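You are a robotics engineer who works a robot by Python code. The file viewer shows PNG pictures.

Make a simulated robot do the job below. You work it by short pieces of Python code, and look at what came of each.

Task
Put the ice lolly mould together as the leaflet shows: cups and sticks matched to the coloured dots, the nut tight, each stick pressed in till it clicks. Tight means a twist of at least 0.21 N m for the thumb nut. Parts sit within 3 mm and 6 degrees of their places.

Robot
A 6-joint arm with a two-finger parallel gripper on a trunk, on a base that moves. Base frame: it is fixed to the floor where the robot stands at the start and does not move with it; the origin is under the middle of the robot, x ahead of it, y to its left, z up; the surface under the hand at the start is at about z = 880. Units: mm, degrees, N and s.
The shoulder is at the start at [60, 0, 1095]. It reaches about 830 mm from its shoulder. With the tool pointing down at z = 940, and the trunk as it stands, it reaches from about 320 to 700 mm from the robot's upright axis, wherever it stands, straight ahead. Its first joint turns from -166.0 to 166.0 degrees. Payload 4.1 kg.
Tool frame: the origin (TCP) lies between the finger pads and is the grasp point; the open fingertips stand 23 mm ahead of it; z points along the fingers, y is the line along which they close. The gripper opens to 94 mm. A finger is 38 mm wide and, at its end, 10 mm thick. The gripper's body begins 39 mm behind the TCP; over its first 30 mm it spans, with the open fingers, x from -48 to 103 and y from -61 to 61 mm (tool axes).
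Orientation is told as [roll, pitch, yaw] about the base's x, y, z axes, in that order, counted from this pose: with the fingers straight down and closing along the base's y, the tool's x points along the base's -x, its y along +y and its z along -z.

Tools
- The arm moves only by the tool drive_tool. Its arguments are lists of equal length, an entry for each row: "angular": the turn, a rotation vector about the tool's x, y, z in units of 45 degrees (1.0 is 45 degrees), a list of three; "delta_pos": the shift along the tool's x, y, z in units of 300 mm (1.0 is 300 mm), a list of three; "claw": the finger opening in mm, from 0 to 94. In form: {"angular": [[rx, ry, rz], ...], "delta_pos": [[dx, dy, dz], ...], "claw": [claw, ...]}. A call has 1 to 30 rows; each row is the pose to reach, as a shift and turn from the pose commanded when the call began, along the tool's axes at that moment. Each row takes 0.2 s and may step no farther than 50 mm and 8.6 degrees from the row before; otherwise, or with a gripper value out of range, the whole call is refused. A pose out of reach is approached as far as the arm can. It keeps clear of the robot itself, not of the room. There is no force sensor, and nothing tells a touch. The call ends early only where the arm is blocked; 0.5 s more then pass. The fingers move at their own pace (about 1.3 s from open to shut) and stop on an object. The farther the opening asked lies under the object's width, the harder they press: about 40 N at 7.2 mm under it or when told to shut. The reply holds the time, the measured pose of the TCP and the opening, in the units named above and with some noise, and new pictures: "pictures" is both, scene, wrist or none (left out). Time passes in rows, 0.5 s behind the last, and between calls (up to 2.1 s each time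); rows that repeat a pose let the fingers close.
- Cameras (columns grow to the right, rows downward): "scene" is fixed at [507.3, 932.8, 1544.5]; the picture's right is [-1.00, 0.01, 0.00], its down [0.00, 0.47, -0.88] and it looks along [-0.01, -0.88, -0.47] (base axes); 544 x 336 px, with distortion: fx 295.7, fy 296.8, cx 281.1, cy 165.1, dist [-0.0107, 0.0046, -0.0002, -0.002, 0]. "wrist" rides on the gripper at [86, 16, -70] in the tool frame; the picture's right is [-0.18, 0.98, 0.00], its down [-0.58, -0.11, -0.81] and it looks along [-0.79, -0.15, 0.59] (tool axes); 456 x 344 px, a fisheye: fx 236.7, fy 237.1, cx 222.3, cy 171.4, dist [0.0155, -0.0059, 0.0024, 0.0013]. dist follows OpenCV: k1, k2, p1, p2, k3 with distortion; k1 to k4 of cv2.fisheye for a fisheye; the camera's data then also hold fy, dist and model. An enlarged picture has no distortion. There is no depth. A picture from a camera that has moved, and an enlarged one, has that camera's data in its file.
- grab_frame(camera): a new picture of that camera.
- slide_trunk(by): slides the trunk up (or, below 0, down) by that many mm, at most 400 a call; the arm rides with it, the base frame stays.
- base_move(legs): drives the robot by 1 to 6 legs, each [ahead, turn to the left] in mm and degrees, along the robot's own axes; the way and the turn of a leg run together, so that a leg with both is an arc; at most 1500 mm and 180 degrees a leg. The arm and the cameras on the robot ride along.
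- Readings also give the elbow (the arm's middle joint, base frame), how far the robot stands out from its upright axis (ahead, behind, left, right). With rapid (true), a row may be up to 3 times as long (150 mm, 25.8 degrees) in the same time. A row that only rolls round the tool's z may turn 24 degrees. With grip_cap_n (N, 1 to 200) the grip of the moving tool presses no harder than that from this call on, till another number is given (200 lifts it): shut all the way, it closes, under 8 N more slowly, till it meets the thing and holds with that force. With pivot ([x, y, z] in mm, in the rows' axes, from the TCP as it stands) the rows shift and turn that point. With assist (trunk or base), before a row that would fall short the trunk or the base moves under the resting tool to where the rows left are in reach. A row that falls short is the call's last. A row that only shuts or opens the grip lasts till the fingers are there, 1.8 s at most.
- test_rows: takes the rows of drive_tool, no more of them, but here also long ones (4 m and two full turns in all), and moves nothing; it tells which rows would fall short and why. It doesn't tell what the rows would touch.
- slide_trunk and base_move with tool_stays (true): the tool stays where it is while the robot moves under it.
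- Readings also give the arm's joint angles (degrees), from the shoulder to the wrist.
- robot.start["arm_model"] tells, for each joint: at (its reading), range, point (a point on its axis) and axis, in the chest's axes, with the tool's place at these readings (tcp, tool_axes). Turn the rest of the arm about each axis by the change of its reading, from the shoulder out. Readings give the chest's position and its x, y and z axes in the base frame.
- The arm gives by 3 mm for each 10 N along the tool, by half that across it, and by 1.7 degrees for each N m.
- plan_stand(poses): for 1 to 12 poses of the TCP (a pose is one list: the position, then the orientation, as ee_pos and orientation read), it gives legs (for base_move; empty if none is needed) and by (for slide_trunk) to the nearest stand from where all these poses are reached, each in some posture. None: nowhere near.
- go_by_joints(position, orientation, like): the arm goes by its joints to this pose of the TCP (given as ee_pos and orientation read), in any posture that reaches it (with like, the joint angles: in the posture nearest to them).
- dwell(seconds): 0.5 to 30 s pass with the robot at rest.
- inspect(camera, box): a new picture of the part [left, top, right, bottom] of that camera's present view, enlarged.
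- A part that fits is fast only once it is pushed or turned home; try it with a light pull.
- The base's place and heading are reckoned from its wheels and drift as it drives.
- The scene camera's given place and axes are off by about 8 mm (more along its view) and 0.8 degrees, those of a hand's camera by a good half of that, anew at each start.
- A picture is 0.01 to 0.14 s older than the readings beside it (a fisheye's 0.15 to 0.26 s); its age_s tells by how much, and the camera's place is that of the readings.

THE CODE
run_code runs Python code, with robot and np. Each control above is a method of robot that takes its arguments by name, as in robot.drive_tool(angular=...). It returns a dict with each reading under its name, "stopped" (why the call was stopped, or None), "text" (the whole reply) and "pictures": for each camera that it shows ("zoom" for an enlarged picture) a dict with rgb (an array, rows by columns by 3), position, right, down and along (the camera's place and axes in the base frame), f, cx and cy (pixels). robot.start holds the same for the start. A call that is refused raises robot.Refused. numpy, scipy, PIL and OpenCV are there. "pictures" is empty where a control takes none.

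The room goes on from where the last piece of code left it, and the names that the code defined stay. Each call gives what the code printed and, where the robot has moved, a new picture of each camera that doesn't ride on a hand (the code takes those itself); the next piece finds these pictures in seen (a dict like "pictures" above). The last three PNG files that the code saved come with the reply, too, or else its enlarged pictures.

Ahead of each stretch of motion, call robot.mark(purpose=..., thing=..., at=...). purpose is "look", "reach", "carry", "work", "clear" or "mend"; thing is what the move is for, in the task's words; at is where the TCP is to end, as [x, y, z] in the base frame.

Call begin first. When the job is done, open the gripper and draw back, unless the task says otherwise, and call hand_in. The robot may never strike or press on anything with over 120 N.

Request:
begin()

```text
The code runs in /workdir/runs/start0.
time: 0.0
ee_pos: [444.9, -198.2, 1147.9]
orientation: [-0.1, 0.0, 0.2]
finger_gap: 94.1
joint angles: [27.4, 12.2, 0.0, 95.4, 0.0, 72.4, -27.4]
elbow: [148.4, -48.5, 1393.9]
trunk travel left (down, up): [-525.0, 65.0]
robot x, y, heading: [0.4, -2.6, -0.4]
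stands out: [495.0, 255.0, 280.0, 268.0]
chest position: [0.3, 1.5, 1095.2]
chest axes: [[1.0, 0.0, 0.0], [0.0, 1.0, 0.0], [0.0, 0.0, 1.0]]
at 0 s; pictures: scene
```

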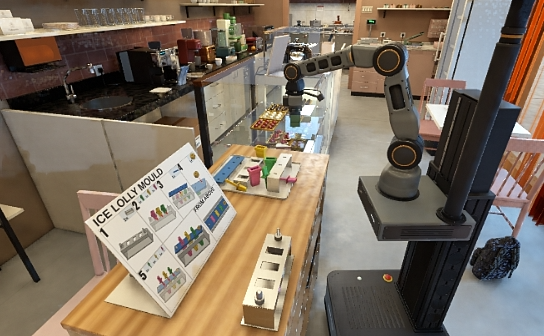

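```python
print(robot.start.keys())
print({k:v for k,v in robot.start.items() if k not in('pictures',)})
from PIL import Image
def save(p,name,s=1):
    im=Image.fromarray(np.asarray(p['rgb']).astype(np.uint8))
    if s!=1: im=im.resize((int(im.width*s),int(im.height*s)),Image.LANCZOS)
    im.save(name)
r=robot.inspect(camera='scene',box=[80,135,245,325]); z=r['pictures']['zoom']; print(z['rgb'].shape, {k:v for k,v in z.items() if k!='rgb'}); save(z,'a.png',2)
r=robot.inspect(camera='scene',box=[205,135,315,205]); z=r['pictures']['zoom']; save(z,'b.png',2)
r=robot.grab_frame(camera='wrist'); w=r['pictures']['wrist']; save(w,'c.png',2);print({k:v for k,v in w.items() if k!='rgb'})
```

```text
dict_keys(['stopped', 'text', 'time', 'ee_pos', 'orientation', 'finger_gap', 'joint angles', 'elbow', 'trunk travel left (down, up)', 'robot x, y, heading', 'stands out', 'chest position', 'chest axes', 'pictures', 'arm_model'])
{'stopped': None, 'text': 'time: 0.0\nee_pos: [444.9, -198.2, 1147.9]\norientation: [-0.1, 0.0, 0.2]\nfinger_gap: 94.1\njoint angles: [27.4, 12.2, 0.0, 95.4, 0.0, 72.4, -27.4]\nelbow: [148.4, -48.5, 1393.9]\ntrunk travel left (down, up): [-525.0, 65.0]\nrobot x, y, heading: [0.4, -2.6, -0.4]\nstands out: [495.0, 255.0, 280.0, 268.0]\nchest position: [0.3, 1.5, 1095.2]\nchest axes: [[1.0, 0.0, 0.0], [0.0, 1.0, 0.0], [0.0, 0.0, 1.0]]', 'time': 0.0, 'ee_pos': [444.9, -198.2, 1147.9], 'orientation': [-0.1, 0.0, 0.2], 'finger_gap': 94.1, 'joint angles': [27.4, 12.2, 0.0, 95.4, 0.0, 72.4, -27.4], 'elbow': [148.4, -48.5, 1393.9], 'trunk travel left (down, up)': [-525.0, 65.0], 'robot x, y, heading': [0.4, -2.6, -0.4], 'stands out': [495.0, 255.0, 280.0, 268.0], 'chest position': [0.3, 1.5, 1095.2], 'chest axes': [[1.0, 0.0, 0.0], [0.0, 1.0, 0.0], [0.0, 0.0, 1.0]],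 'arm_model': {'at': [27.42, 12.16, 0.0, 95.43, 0.0, 72.41, -27.42], 'range': [[-164.0, 164.0], [-84.0, 118.0], [0.0, 0.0], [2.0, 147.0], [-164.0, 164.0], [-115.0, 115.0], [-172.0, 172.0]], 'point': [[60.0, 0.0, -160.8], [60.0, 0.0, 0.1], [77.5, -9.1, 91.6], [149.8, -46.6, 297.6], [250.7, -98.9, 299.6], [444.5, -199.5, 230.4], [444.5, -199.5, 160.4]], 'axis': [[0.0, 0.0, -1.0], [0.4605, 0.8877, 0.0], [0.0, 0.0, 0.0], [0.4605, 0.8877, 0.0], [0.8462, -0.4389, -0.3022], [0.4604, 0.8877, -0.0001], [-0.0001, 0.0, -1.0]], 'slides': [False, False, False, False, False, False, False], 'tcp': [444.5, -199.5, 53.4], 'tool_axes': [[-1.0, -0.0001, 0.0001], [-0.0001, 1.0, 0.0], [-0.0001, 0.0, -1.0]]}}
(333, 544, 3) {'position': array([ 507.3,  932.8, 1544.5]), 'right': array([-1.   ,  0.007,  0.   ]), 'down': array([ 0.0033,  0.4698, -0.8828]), 'along': array([-0.0062, -0.8827, -0.4698]), 'f': 518.4, 'cx': 479.9, 'cy': 52.5, 'age_s': 0.126}
{'position': array([ 358.4, -182.5, 1218.2]), 'right': array([0.1844, 0.9828, 0.0013]), 'down': array([ 0.5811, -0.1101,  0.8063]), 'along': array([ 0.7926, -0.1479, -0.5915]), 'f': 236.7, 'cx': 222.3, 'cy': 171.4, 'fy': 237.1, 'dist': array([ 0.0155, -0.0059,  0.0024,  0.0013]), 'model': 'fisheye', 'age_s': 0.224}
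at 0 s; pictures: a.png, b.png, c.png
```

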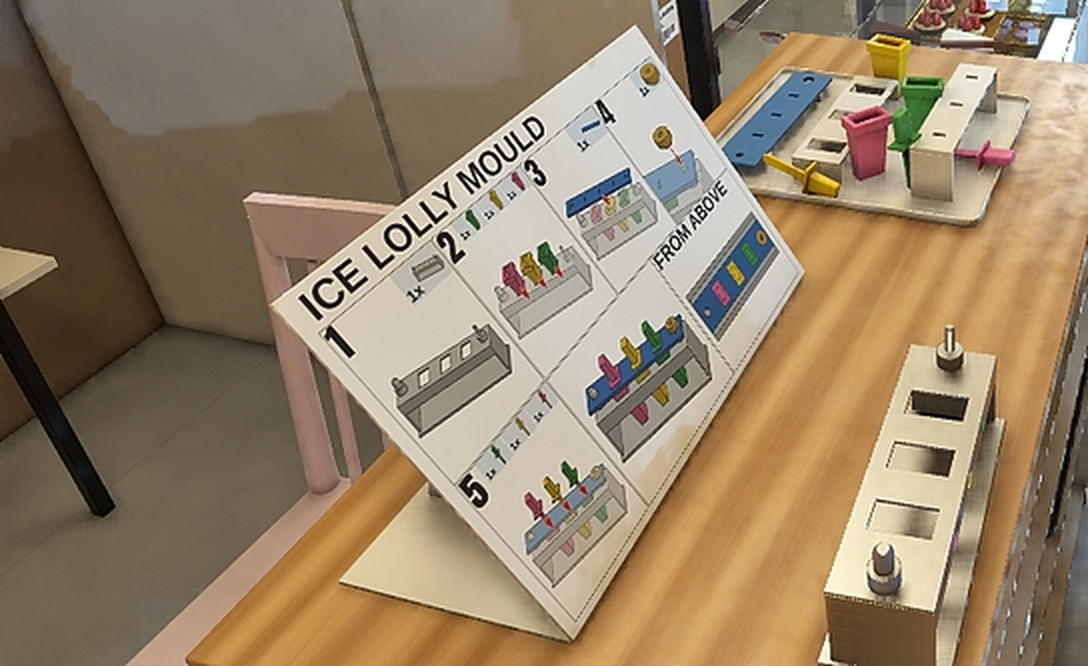

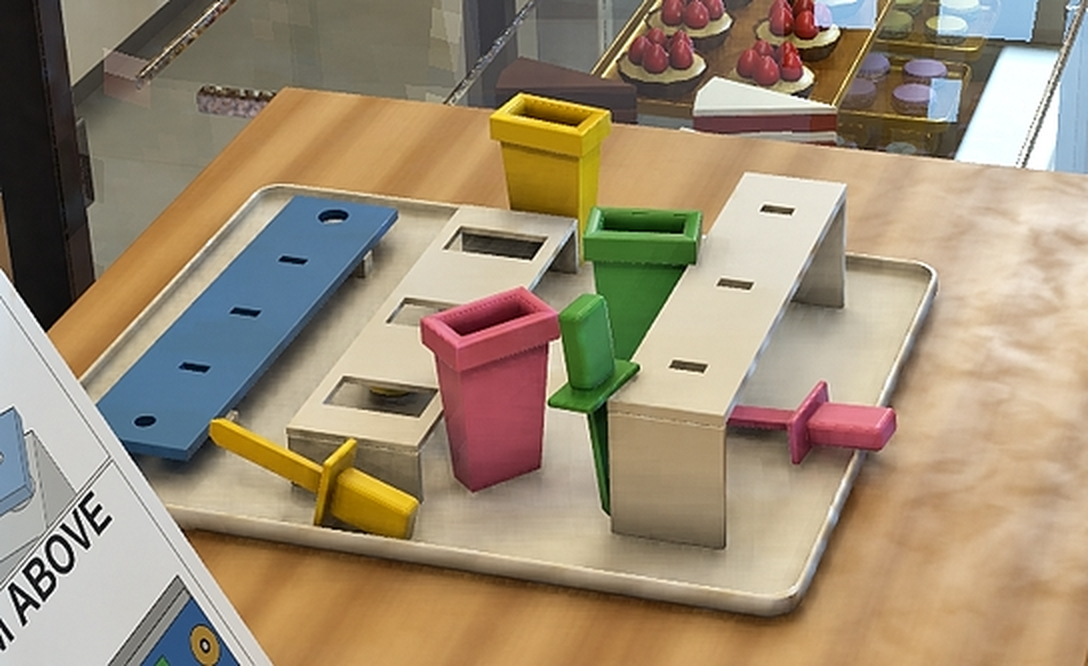

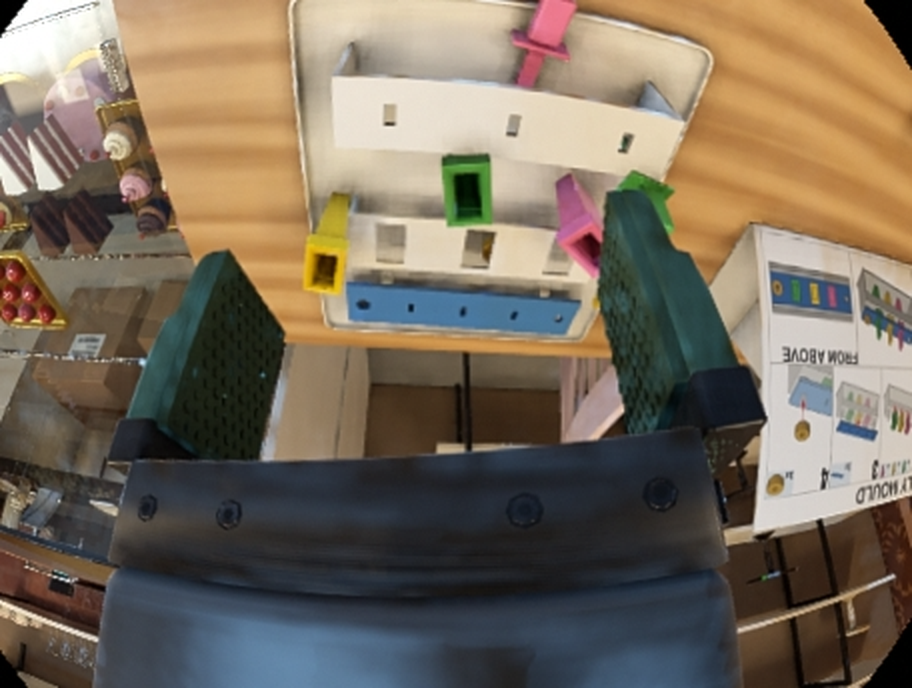

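```python
def zoom(cam,box,name,s=2):
    r=robot.inspect(camera=cam,box=box); z=r['pictures']['zoom']; save(z,name,s); return z
z1=zoom('scene',[90,170,180,260],'a.png',3)
z2=zoom('scene',[150,140,240,230],'b.png',3)
z3=zoom('scene',[130,200,235,320],'c.png',3)
```

```text
at 0 s; pictures: a.png, b.png, c.png
```

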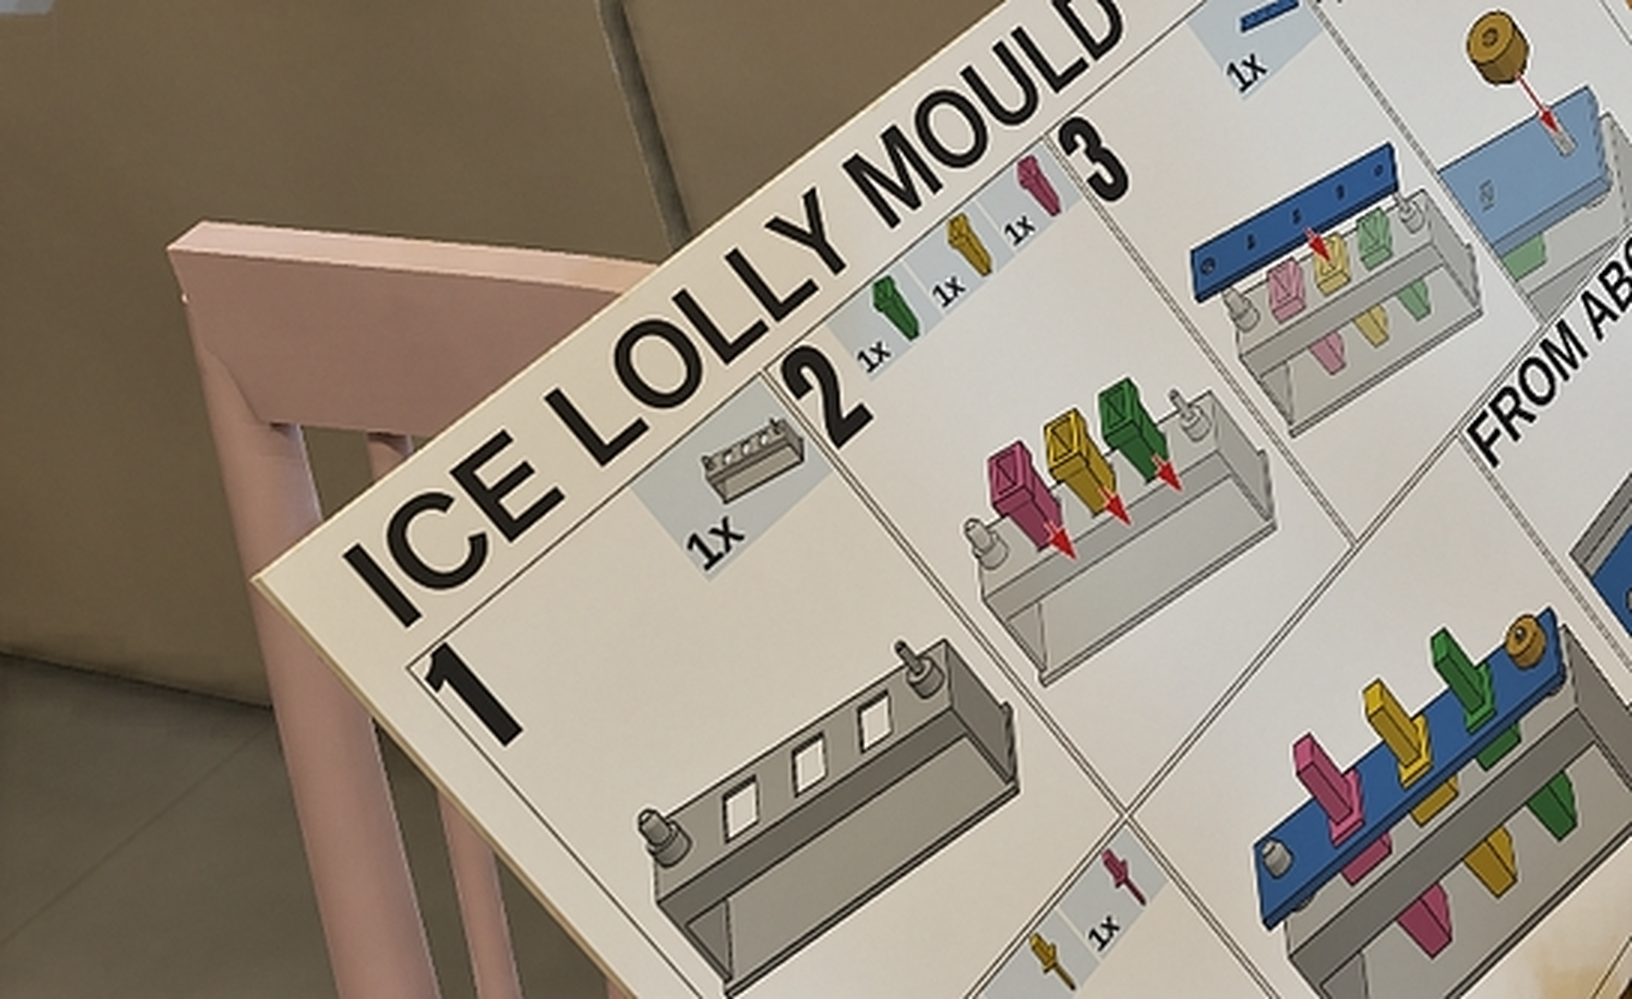

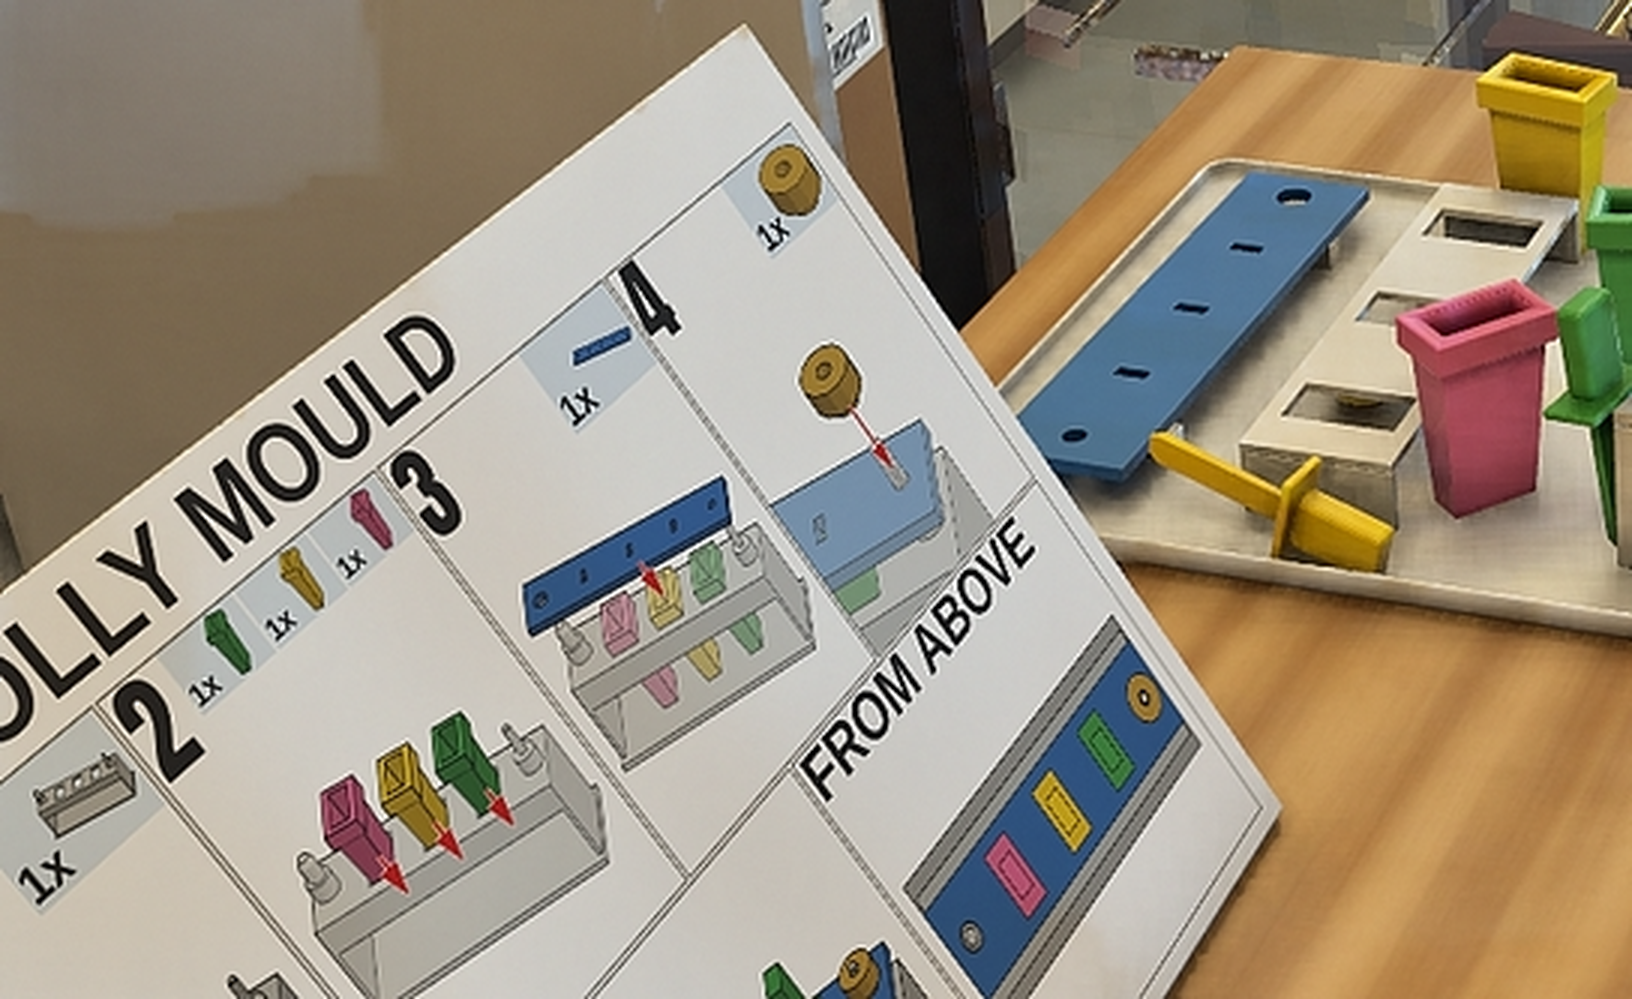

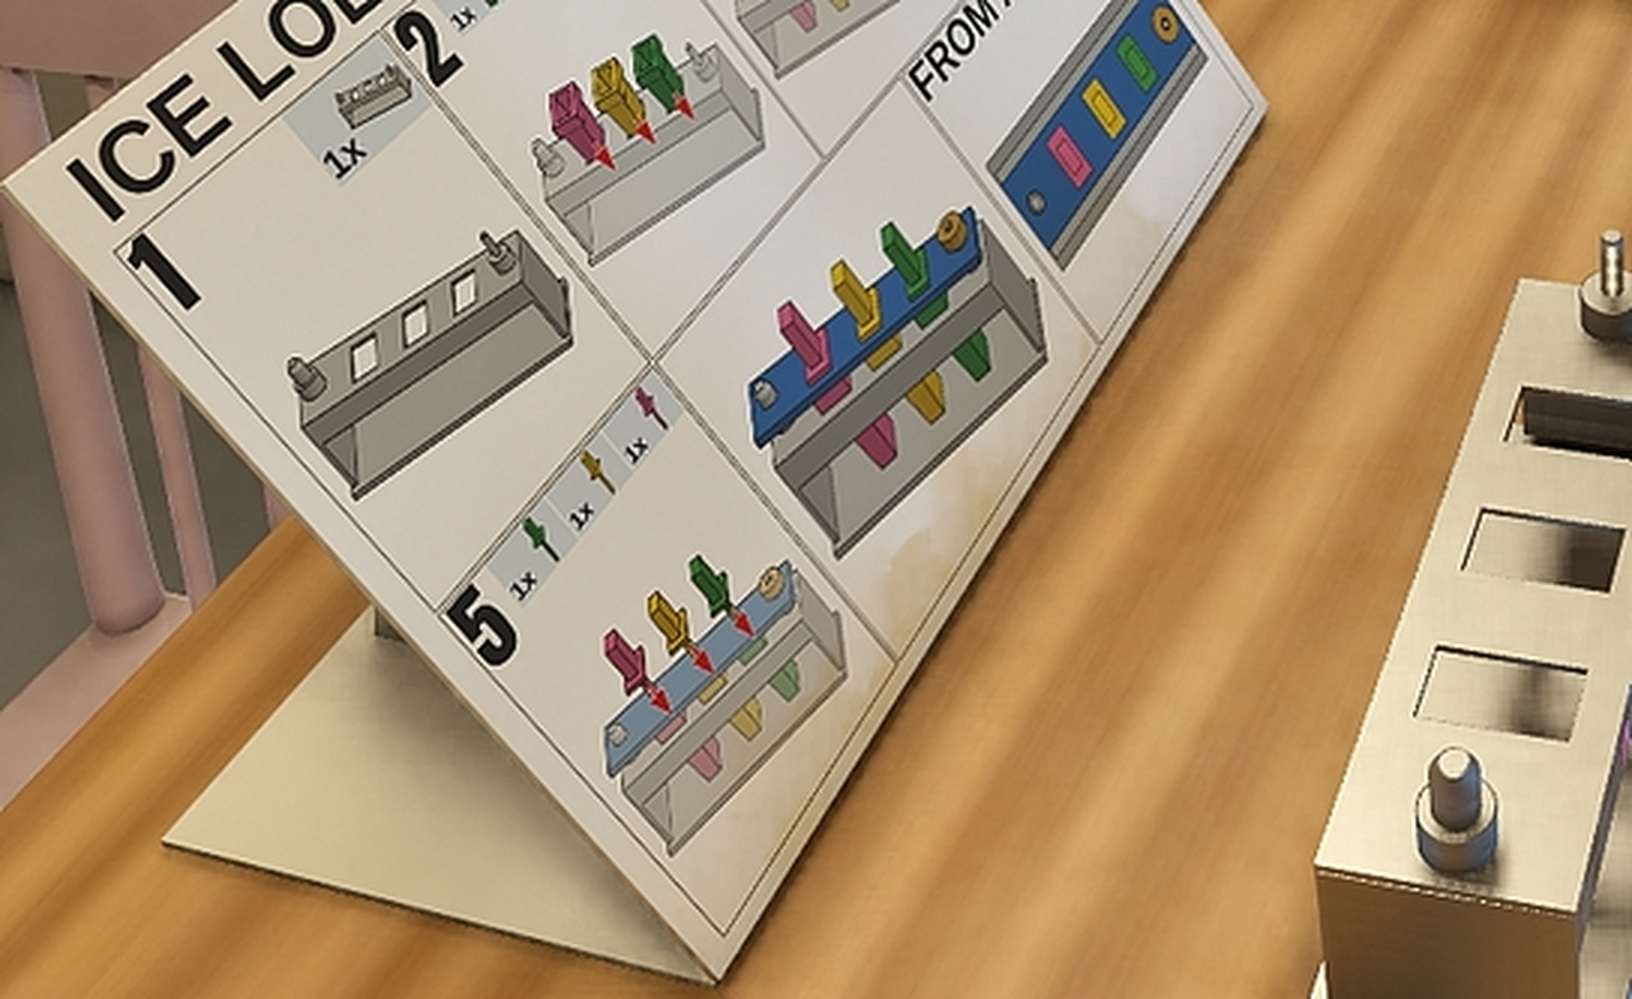

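```python
z1=zoom('scene',[225,220,315,336],'a.png',3)
z2=zoom('scene',[208,145,262,200],'b.png',3)
z3=zoom('scene',[245,140,305,200],'c.png',3)
```

```text
at 0 s; pictures: a.png, b.png, c.png
```

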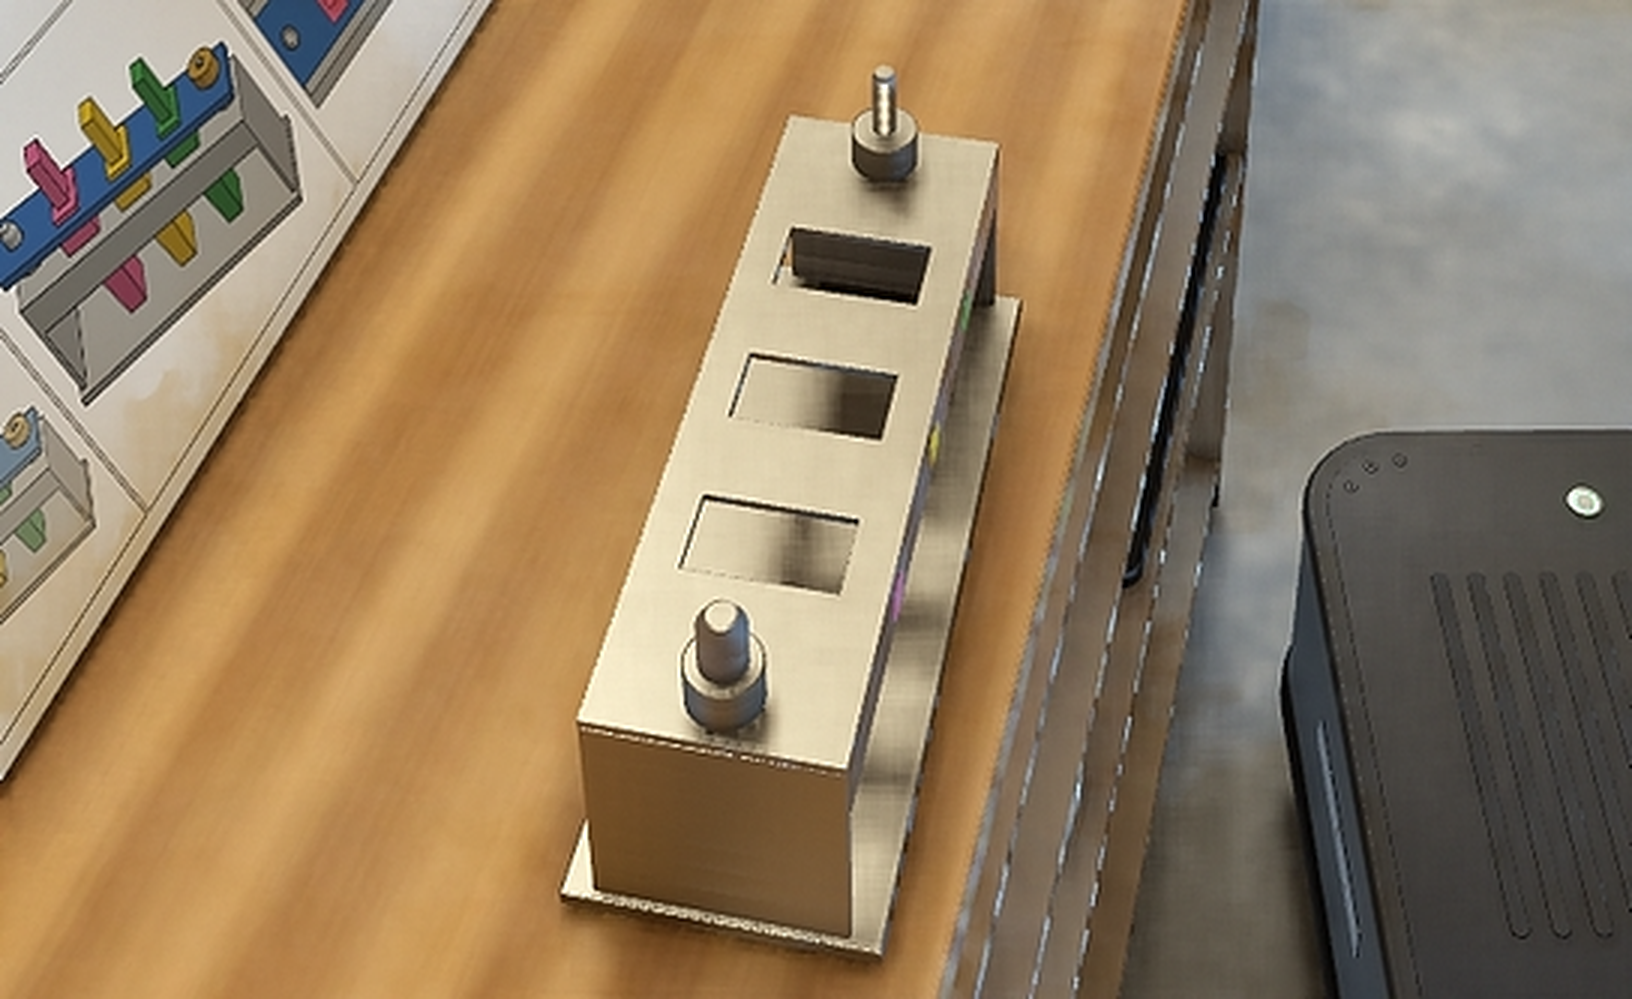

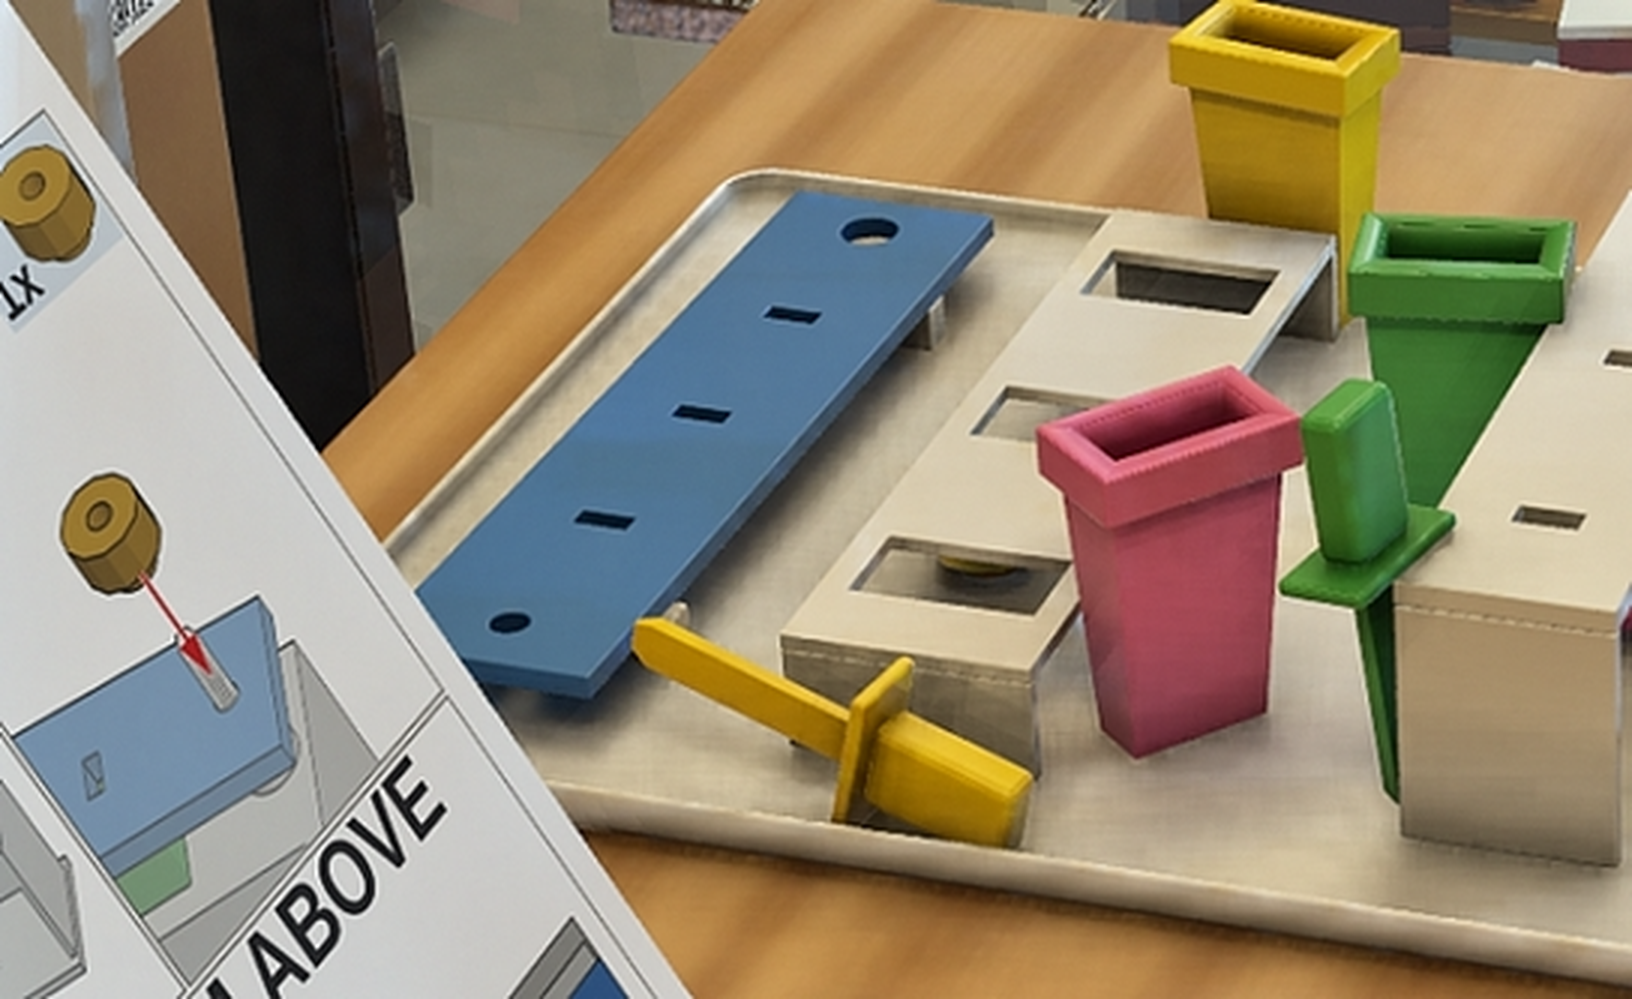

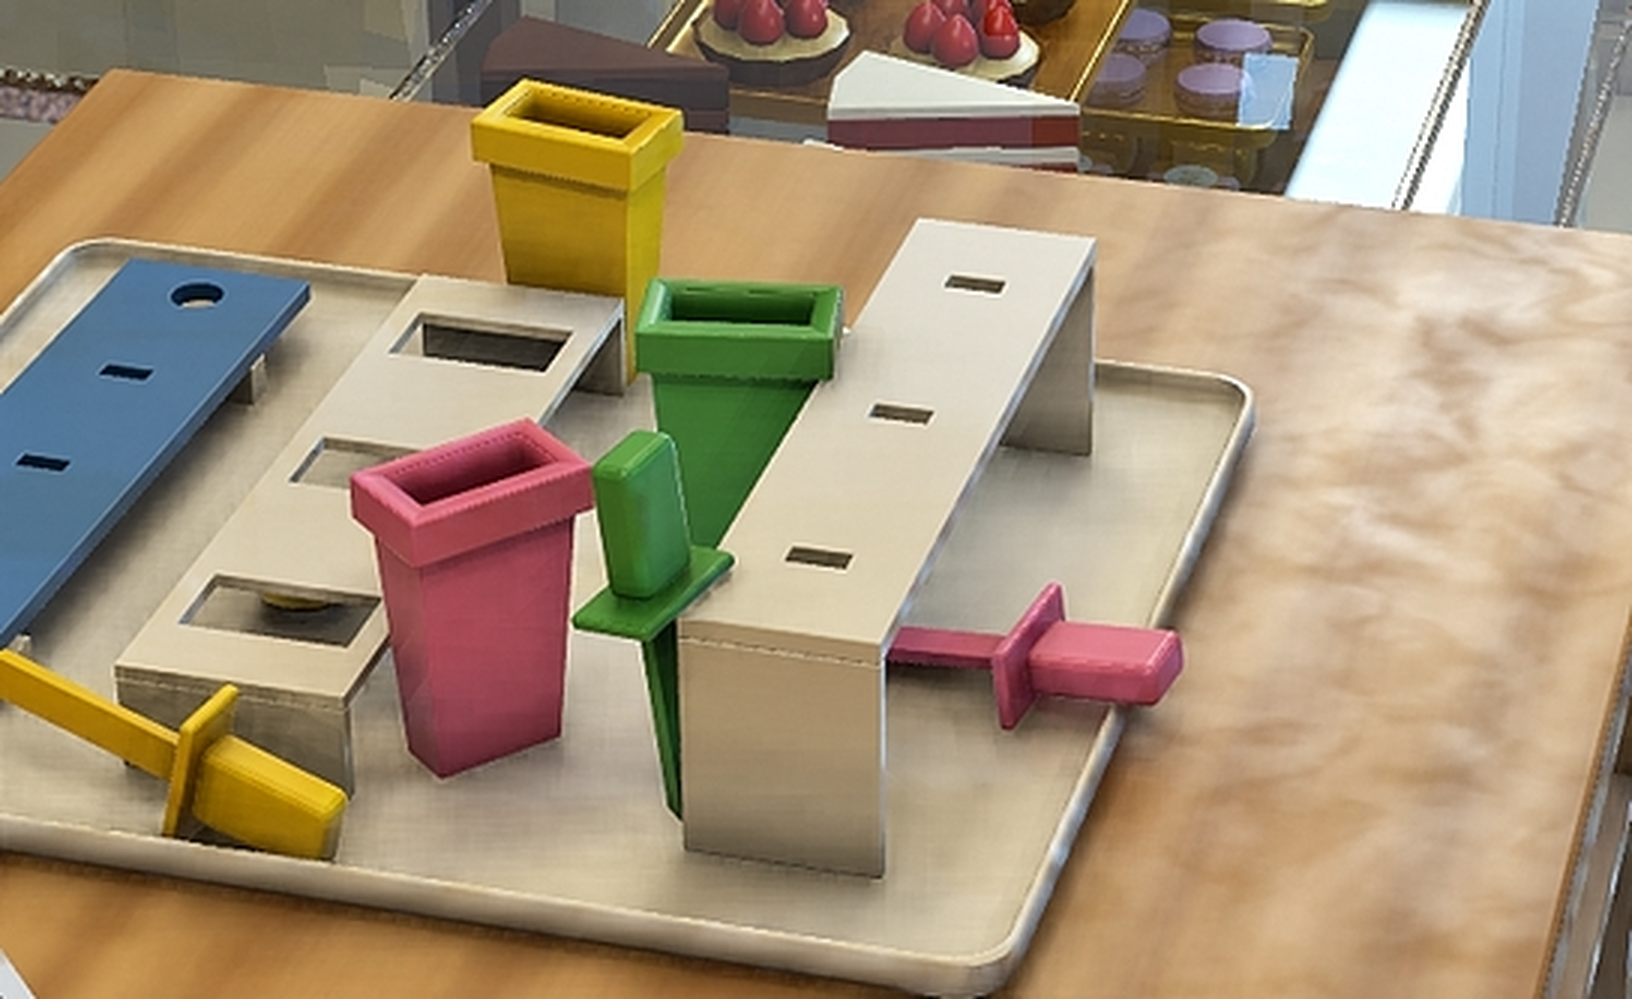

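```python
z4=zoom('wrist',[135,0,365,175],'a.png',3); print({k:v for k,v in z4.items() if k!='rgb'})
z5=zoom('wrist',[140,70,260,170],'b.png',3)
z6=zoom('wrist',[220,60,345,170],'c.png',3)
```

```text
{'position': array([ 358.4, -182.5, 1218.2]), 'right': array([0.1844, 0.9828, 0.0013]), 'down': array([ 0.5811, -0.1101,  0.8063]), 'along': array([ 0.7926, -0.1479, -0.5915]), 'f': 342.0, 'cx': 161.5, 'cy': 401.3, 'age_s': 0.224}
at 0 s; pictures: a.png, b.png, c.png
```

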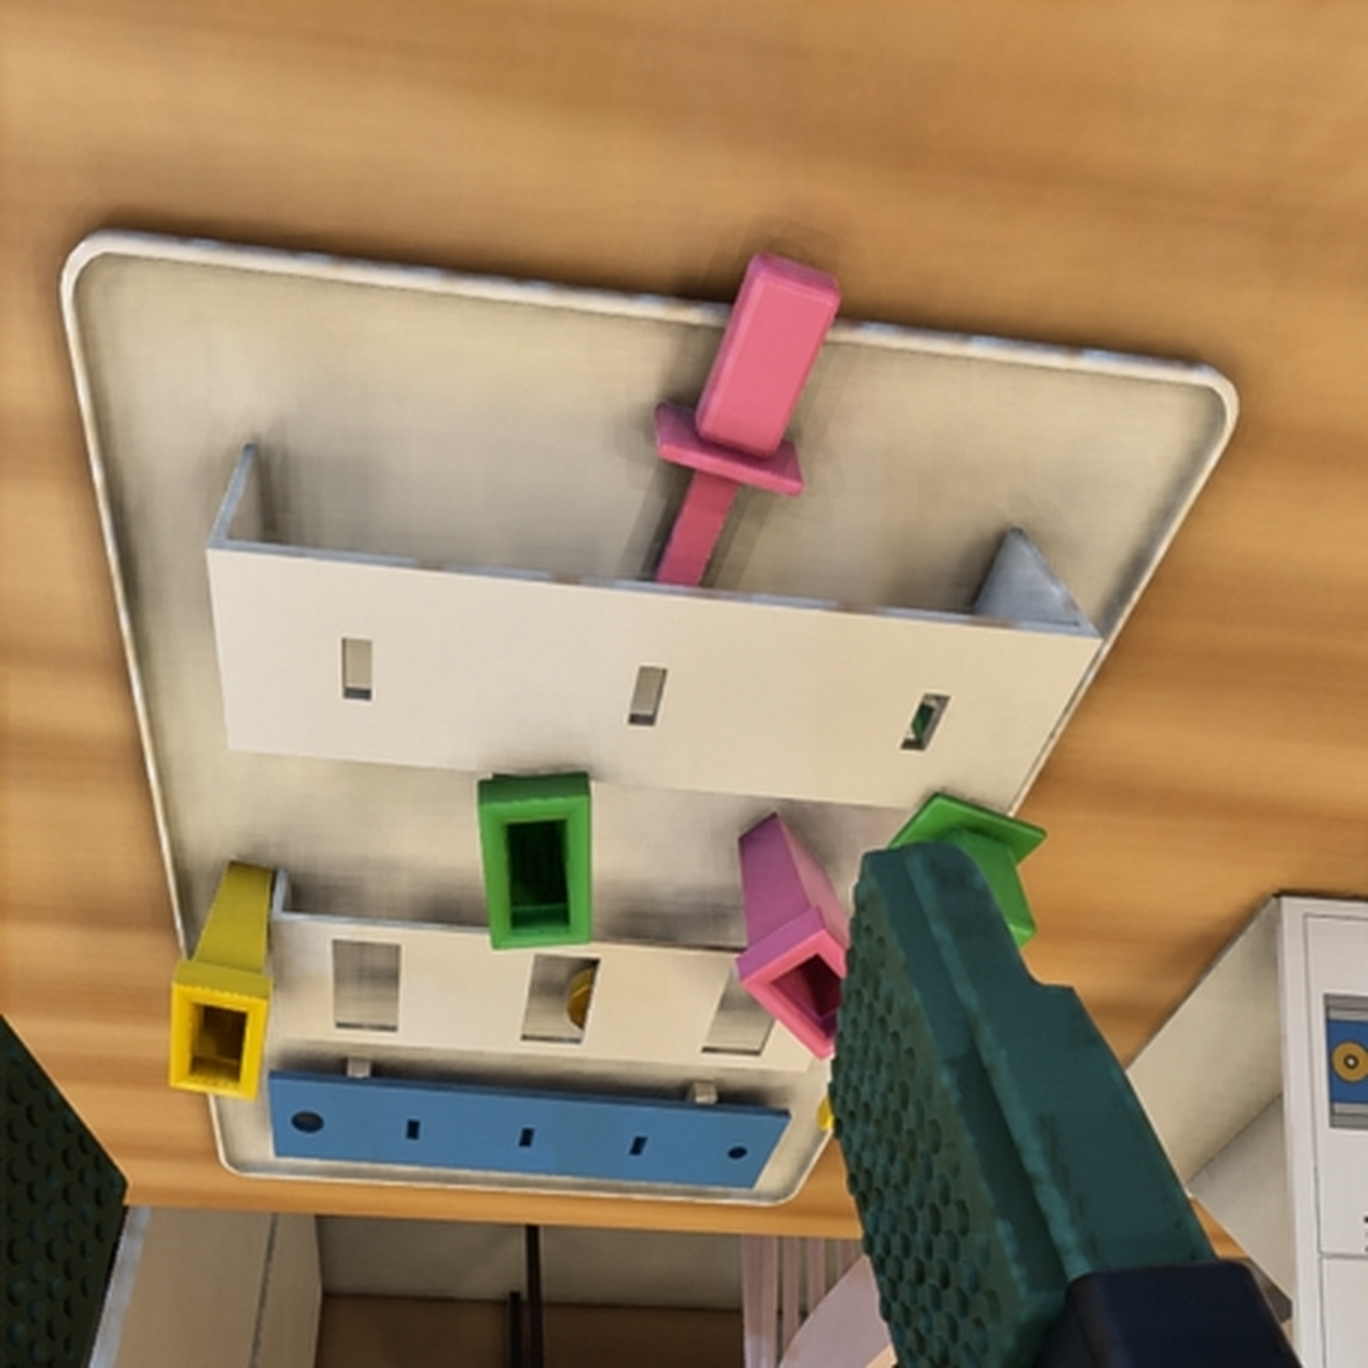

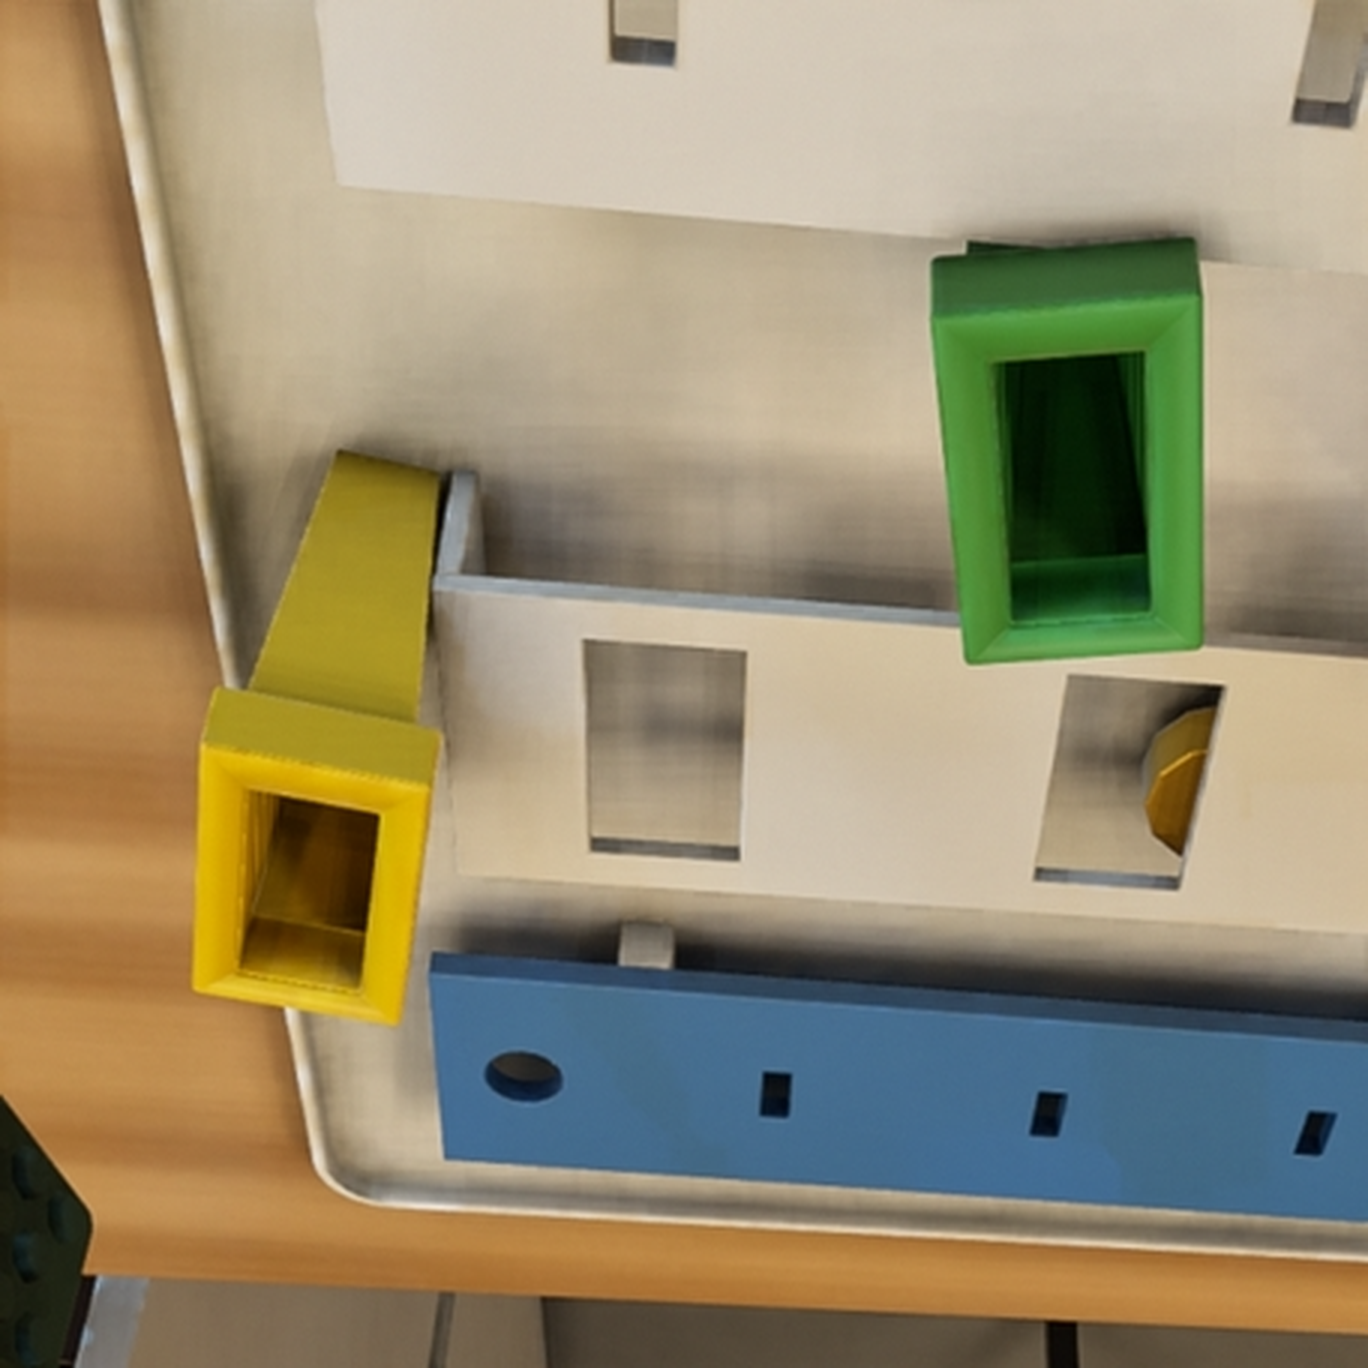

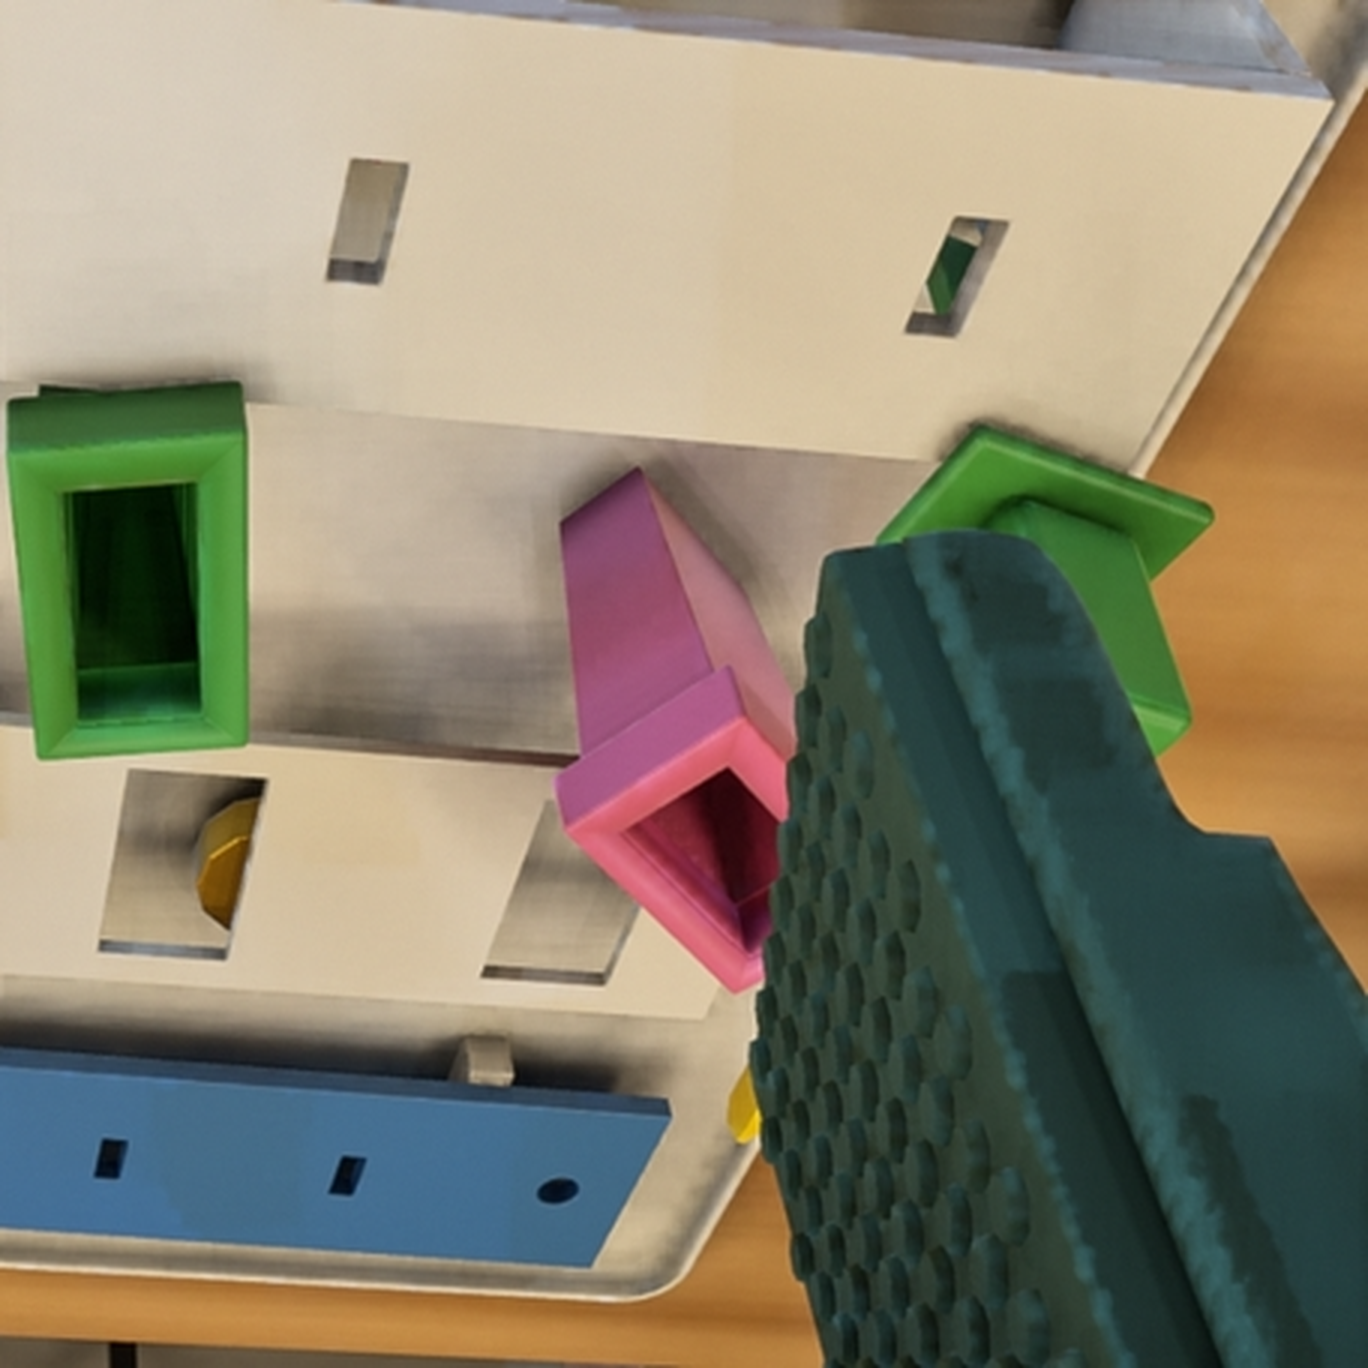

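```python
from scipy.spatial.transform import Rotation as Rot
from scipy.optimize import least_squares
np.set_printoptions(precision=2,suppress=True,linewidth=150)
def ray(p,uv,s=3):
    u=(uv[0]+0.5)/s-0.5; v=(uv[1]+0.5)/s-0.5
    d=np.array(p['along'])+np.array(p['right'])*(u-p['cx'])/p['f']+np.array(p['down'])*(v-p['cy'])/p['f']
    return np.array(p['position'],float),d/np.linalg.norm(d)
def tri(*rays):
    A=np.zeros((3,3));b=np.zeros(3)
    for o,d in rays:
        M=np.eye(3)-np.outer(d,d);A+=M;b+=M@o
    X=np.linalg.solve(A,b)
    return X,[round(float(np.linalg.norm(np.cross(X-o,d))),1) for o,d in rays]
def onz(r,z):
    o,d=r; return o+d*(z-o[2])/d[2]
C={'tb_-x-y':(z3,(1097,238),z4,(207,548)),'tb_-x+y':(z3,(883,643),z4,(1102,637)),'tb_+x-y':(z3,(917,219),z4,(229,749)),
'tb_s1':(z3,(975,284),z4,(357,669)),'tb_s2':(z3,(901,413),z4,(648,696)),'tb_s3':(z3,(819,557),z4,(925,721)),
'tb_foot-y':(z3,(1092,454),z4,(247,445)),'tb_foot+y':(z3,(884,877),z4,(1018,528)),
'lid_big':(z2,(869,231),z4,(307,1121)),'lid_s1':(z2,(792,315),z4,(413,1129)),'lid_s2':(z2,(702,414),z4,(526,1137)),'lid_s3':(z2,(604,520),z4,(639,1145)),'lid_small':(z2,(510,622),z4,(737,1152)),
'lid_c-x-y':(z2,(993,216),z5,(432,973)),'lid_c+x-y':(z2,(796,193),z5,(444,1158)),'lid_c-x+y':(z2,(589,679),z6,(670,1115)),
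'lb_-x-y':(z2,(1334,235),z5,(435,590)),'lb_foot':(z2,(1336,340),z5,(455,472)),'lb_h1_-x-y':(z2,(1281,270),z5,(583,639)),'lb_h1_-x+y':(z2,(1252,315),z5,(748,652)),'lb_h1_+x+y':(z2,(1080,294),z5,(741,860)),'lb_h1_+x-y':(z2,(1113,251),z5,(590,852)),
'lb_h3+x+y':(z2,(849,589),z6,(604,984)),'lb_h3+x-y':(z2,(890,536),z6,(481,978)),'lb_+x+y':(z2,(780,634),z6,(703,1018)),
'ycup-x-y':(z3,(683,112),z5,(203,745)),'ycup-x+y':(z3,(632,150),z5,(432,786)),'ycup+x+y':(z3,(472,120),z5,(400,1024)),'ycup+x-y':(z3,(522,80),z5,(193,990)),
'gcup-x-y':(z3,(842,285),z5,(933,318)),'gcup-x+y':(z3,(834,339),z5,(1201,293)),'gcup+x+y':(z3,(636,333),z5,(1201,648)),'gcup+x-y':(z3,(655,279),z5,(968,664)),
'pcup a':(z3,(530,419),z6,(565,826)),'pcup b':(z3,(596,467),z6,(744,716)),'pcup d':(z3,(351,476),z6,(738,992)),
'pcup foot b':(z3,(561,737),z6,(639,467)),
}
for k,(a,ua,b,ub) in C.items():
    print(k,*tri(ray(a,ua),ray(b,ub)))
```

```text
tb_-x-y [ 447.77 -263.48  961.11] [3.3, 3.3]
tb_-x+y [506.72 -56.21 957.96] [2.1, 2.1]
tb_+x-y [ 495.93 -278.3   958.91] [3.9, 3.9]
tb_s1 [ 481.08 -238.16  959.63] [3.5, 3.5]
tb_s2 [ 501.3  -166.85  959.07] [3.1, 3.1]
tb_s3 [521.54 -95.69 958.06] [2.7, 2.7]
tb_foot-y [ 448.2  -263.41  895.35] [3.1, 3.1]
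tb_foot+y [506.76 -56.72 892.97] [2.0, 2.0]
lid_big [ 702.09 -332.07  907.54] [4.9, 4.9]
lid_s1 [ 716.06 -284.65  907.78] [4.5, 4.5]
lid_s2 [ 731.5  -233.27  907.46] [4.2, 4.2]
lid_s3 [ 747.04 -180.92  907.54] [4.0, 4.0]
lid_small [ 761.17 -134.65  907.22] [3.7, 3.7]
lid_c-x-y [ 670.14 -338.33  909.03] [4.7, 4.7]
lid_c+x-y [ 724.78 -356.4   906.76] [4.8, 4.8]
lid_c-x+y [ 739.26 -110.51  907.12] [3.1, 3.1]
lb_-x-y [ 578.09 -301.8   922.28] [4.3, 4.3]
lb_foot [ 578.65 -302.49  891.99] [3.8, 3.8]
lb_h1_-x-y [ 590.85 -282.9   922.03] [4.0, 4.0]
lb_h1_-x+y [ 597.1  -258.61  922.25] [3.5, 3.5]
lb_h1_+x+y [ 640.96 -271.31  921.08] [4.1, 4.1]
lb_h1_+x-y [ 634.72 -295.75  920.81] [4.0, 4.0]
lb_h3+x+y [ 681.62 -128.16  920.12] [3.2, 3.2]
lb_h3+x-y [ 675.07 -151.7   920.52] [3.2, 3.2]
lb_+x+y [ 694.8  -108.58  920.07] [3.1, 3.1]
ycup-x-y [ 561.38 -322.09  970.24] [4.1, 4.1]
ycup-x+y [ 574.02 -294.66  970.93] [4.6, 4.6]
ycup+x+y [ 619.89 -317.09  969.59] [4.5, 4.5]
ycup+x-y [ 607.75 -345.29  968.96] [4.7, 4.7]
gcup-x-y [ 516.38 -214.01  971.23] [3.3, 3.3]
gcup-x+y [ 518.5  -184.14  971.1 ] [2.9, 2.9]
gcup+x+y [ 569.12 -189.39  969.81] [3.2, 3.2]
gcup+x-y [ 565.53 -219.02  970.46] [3.1, 3.1]
pcup a [ 593.44 -143.86  969.33] [3.1, 3.1]
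pcup b [ 576.2 -119.1  969.8] [2.5, 2.5]
pcup d [ 635.14 -115.49  968.87] [3.0, 3.0]
pcup foot b [ 587.09 -120.5   892.2 ] [2.7, 2.7]
at 0 s; pictures: none, as the robot has not moved
```

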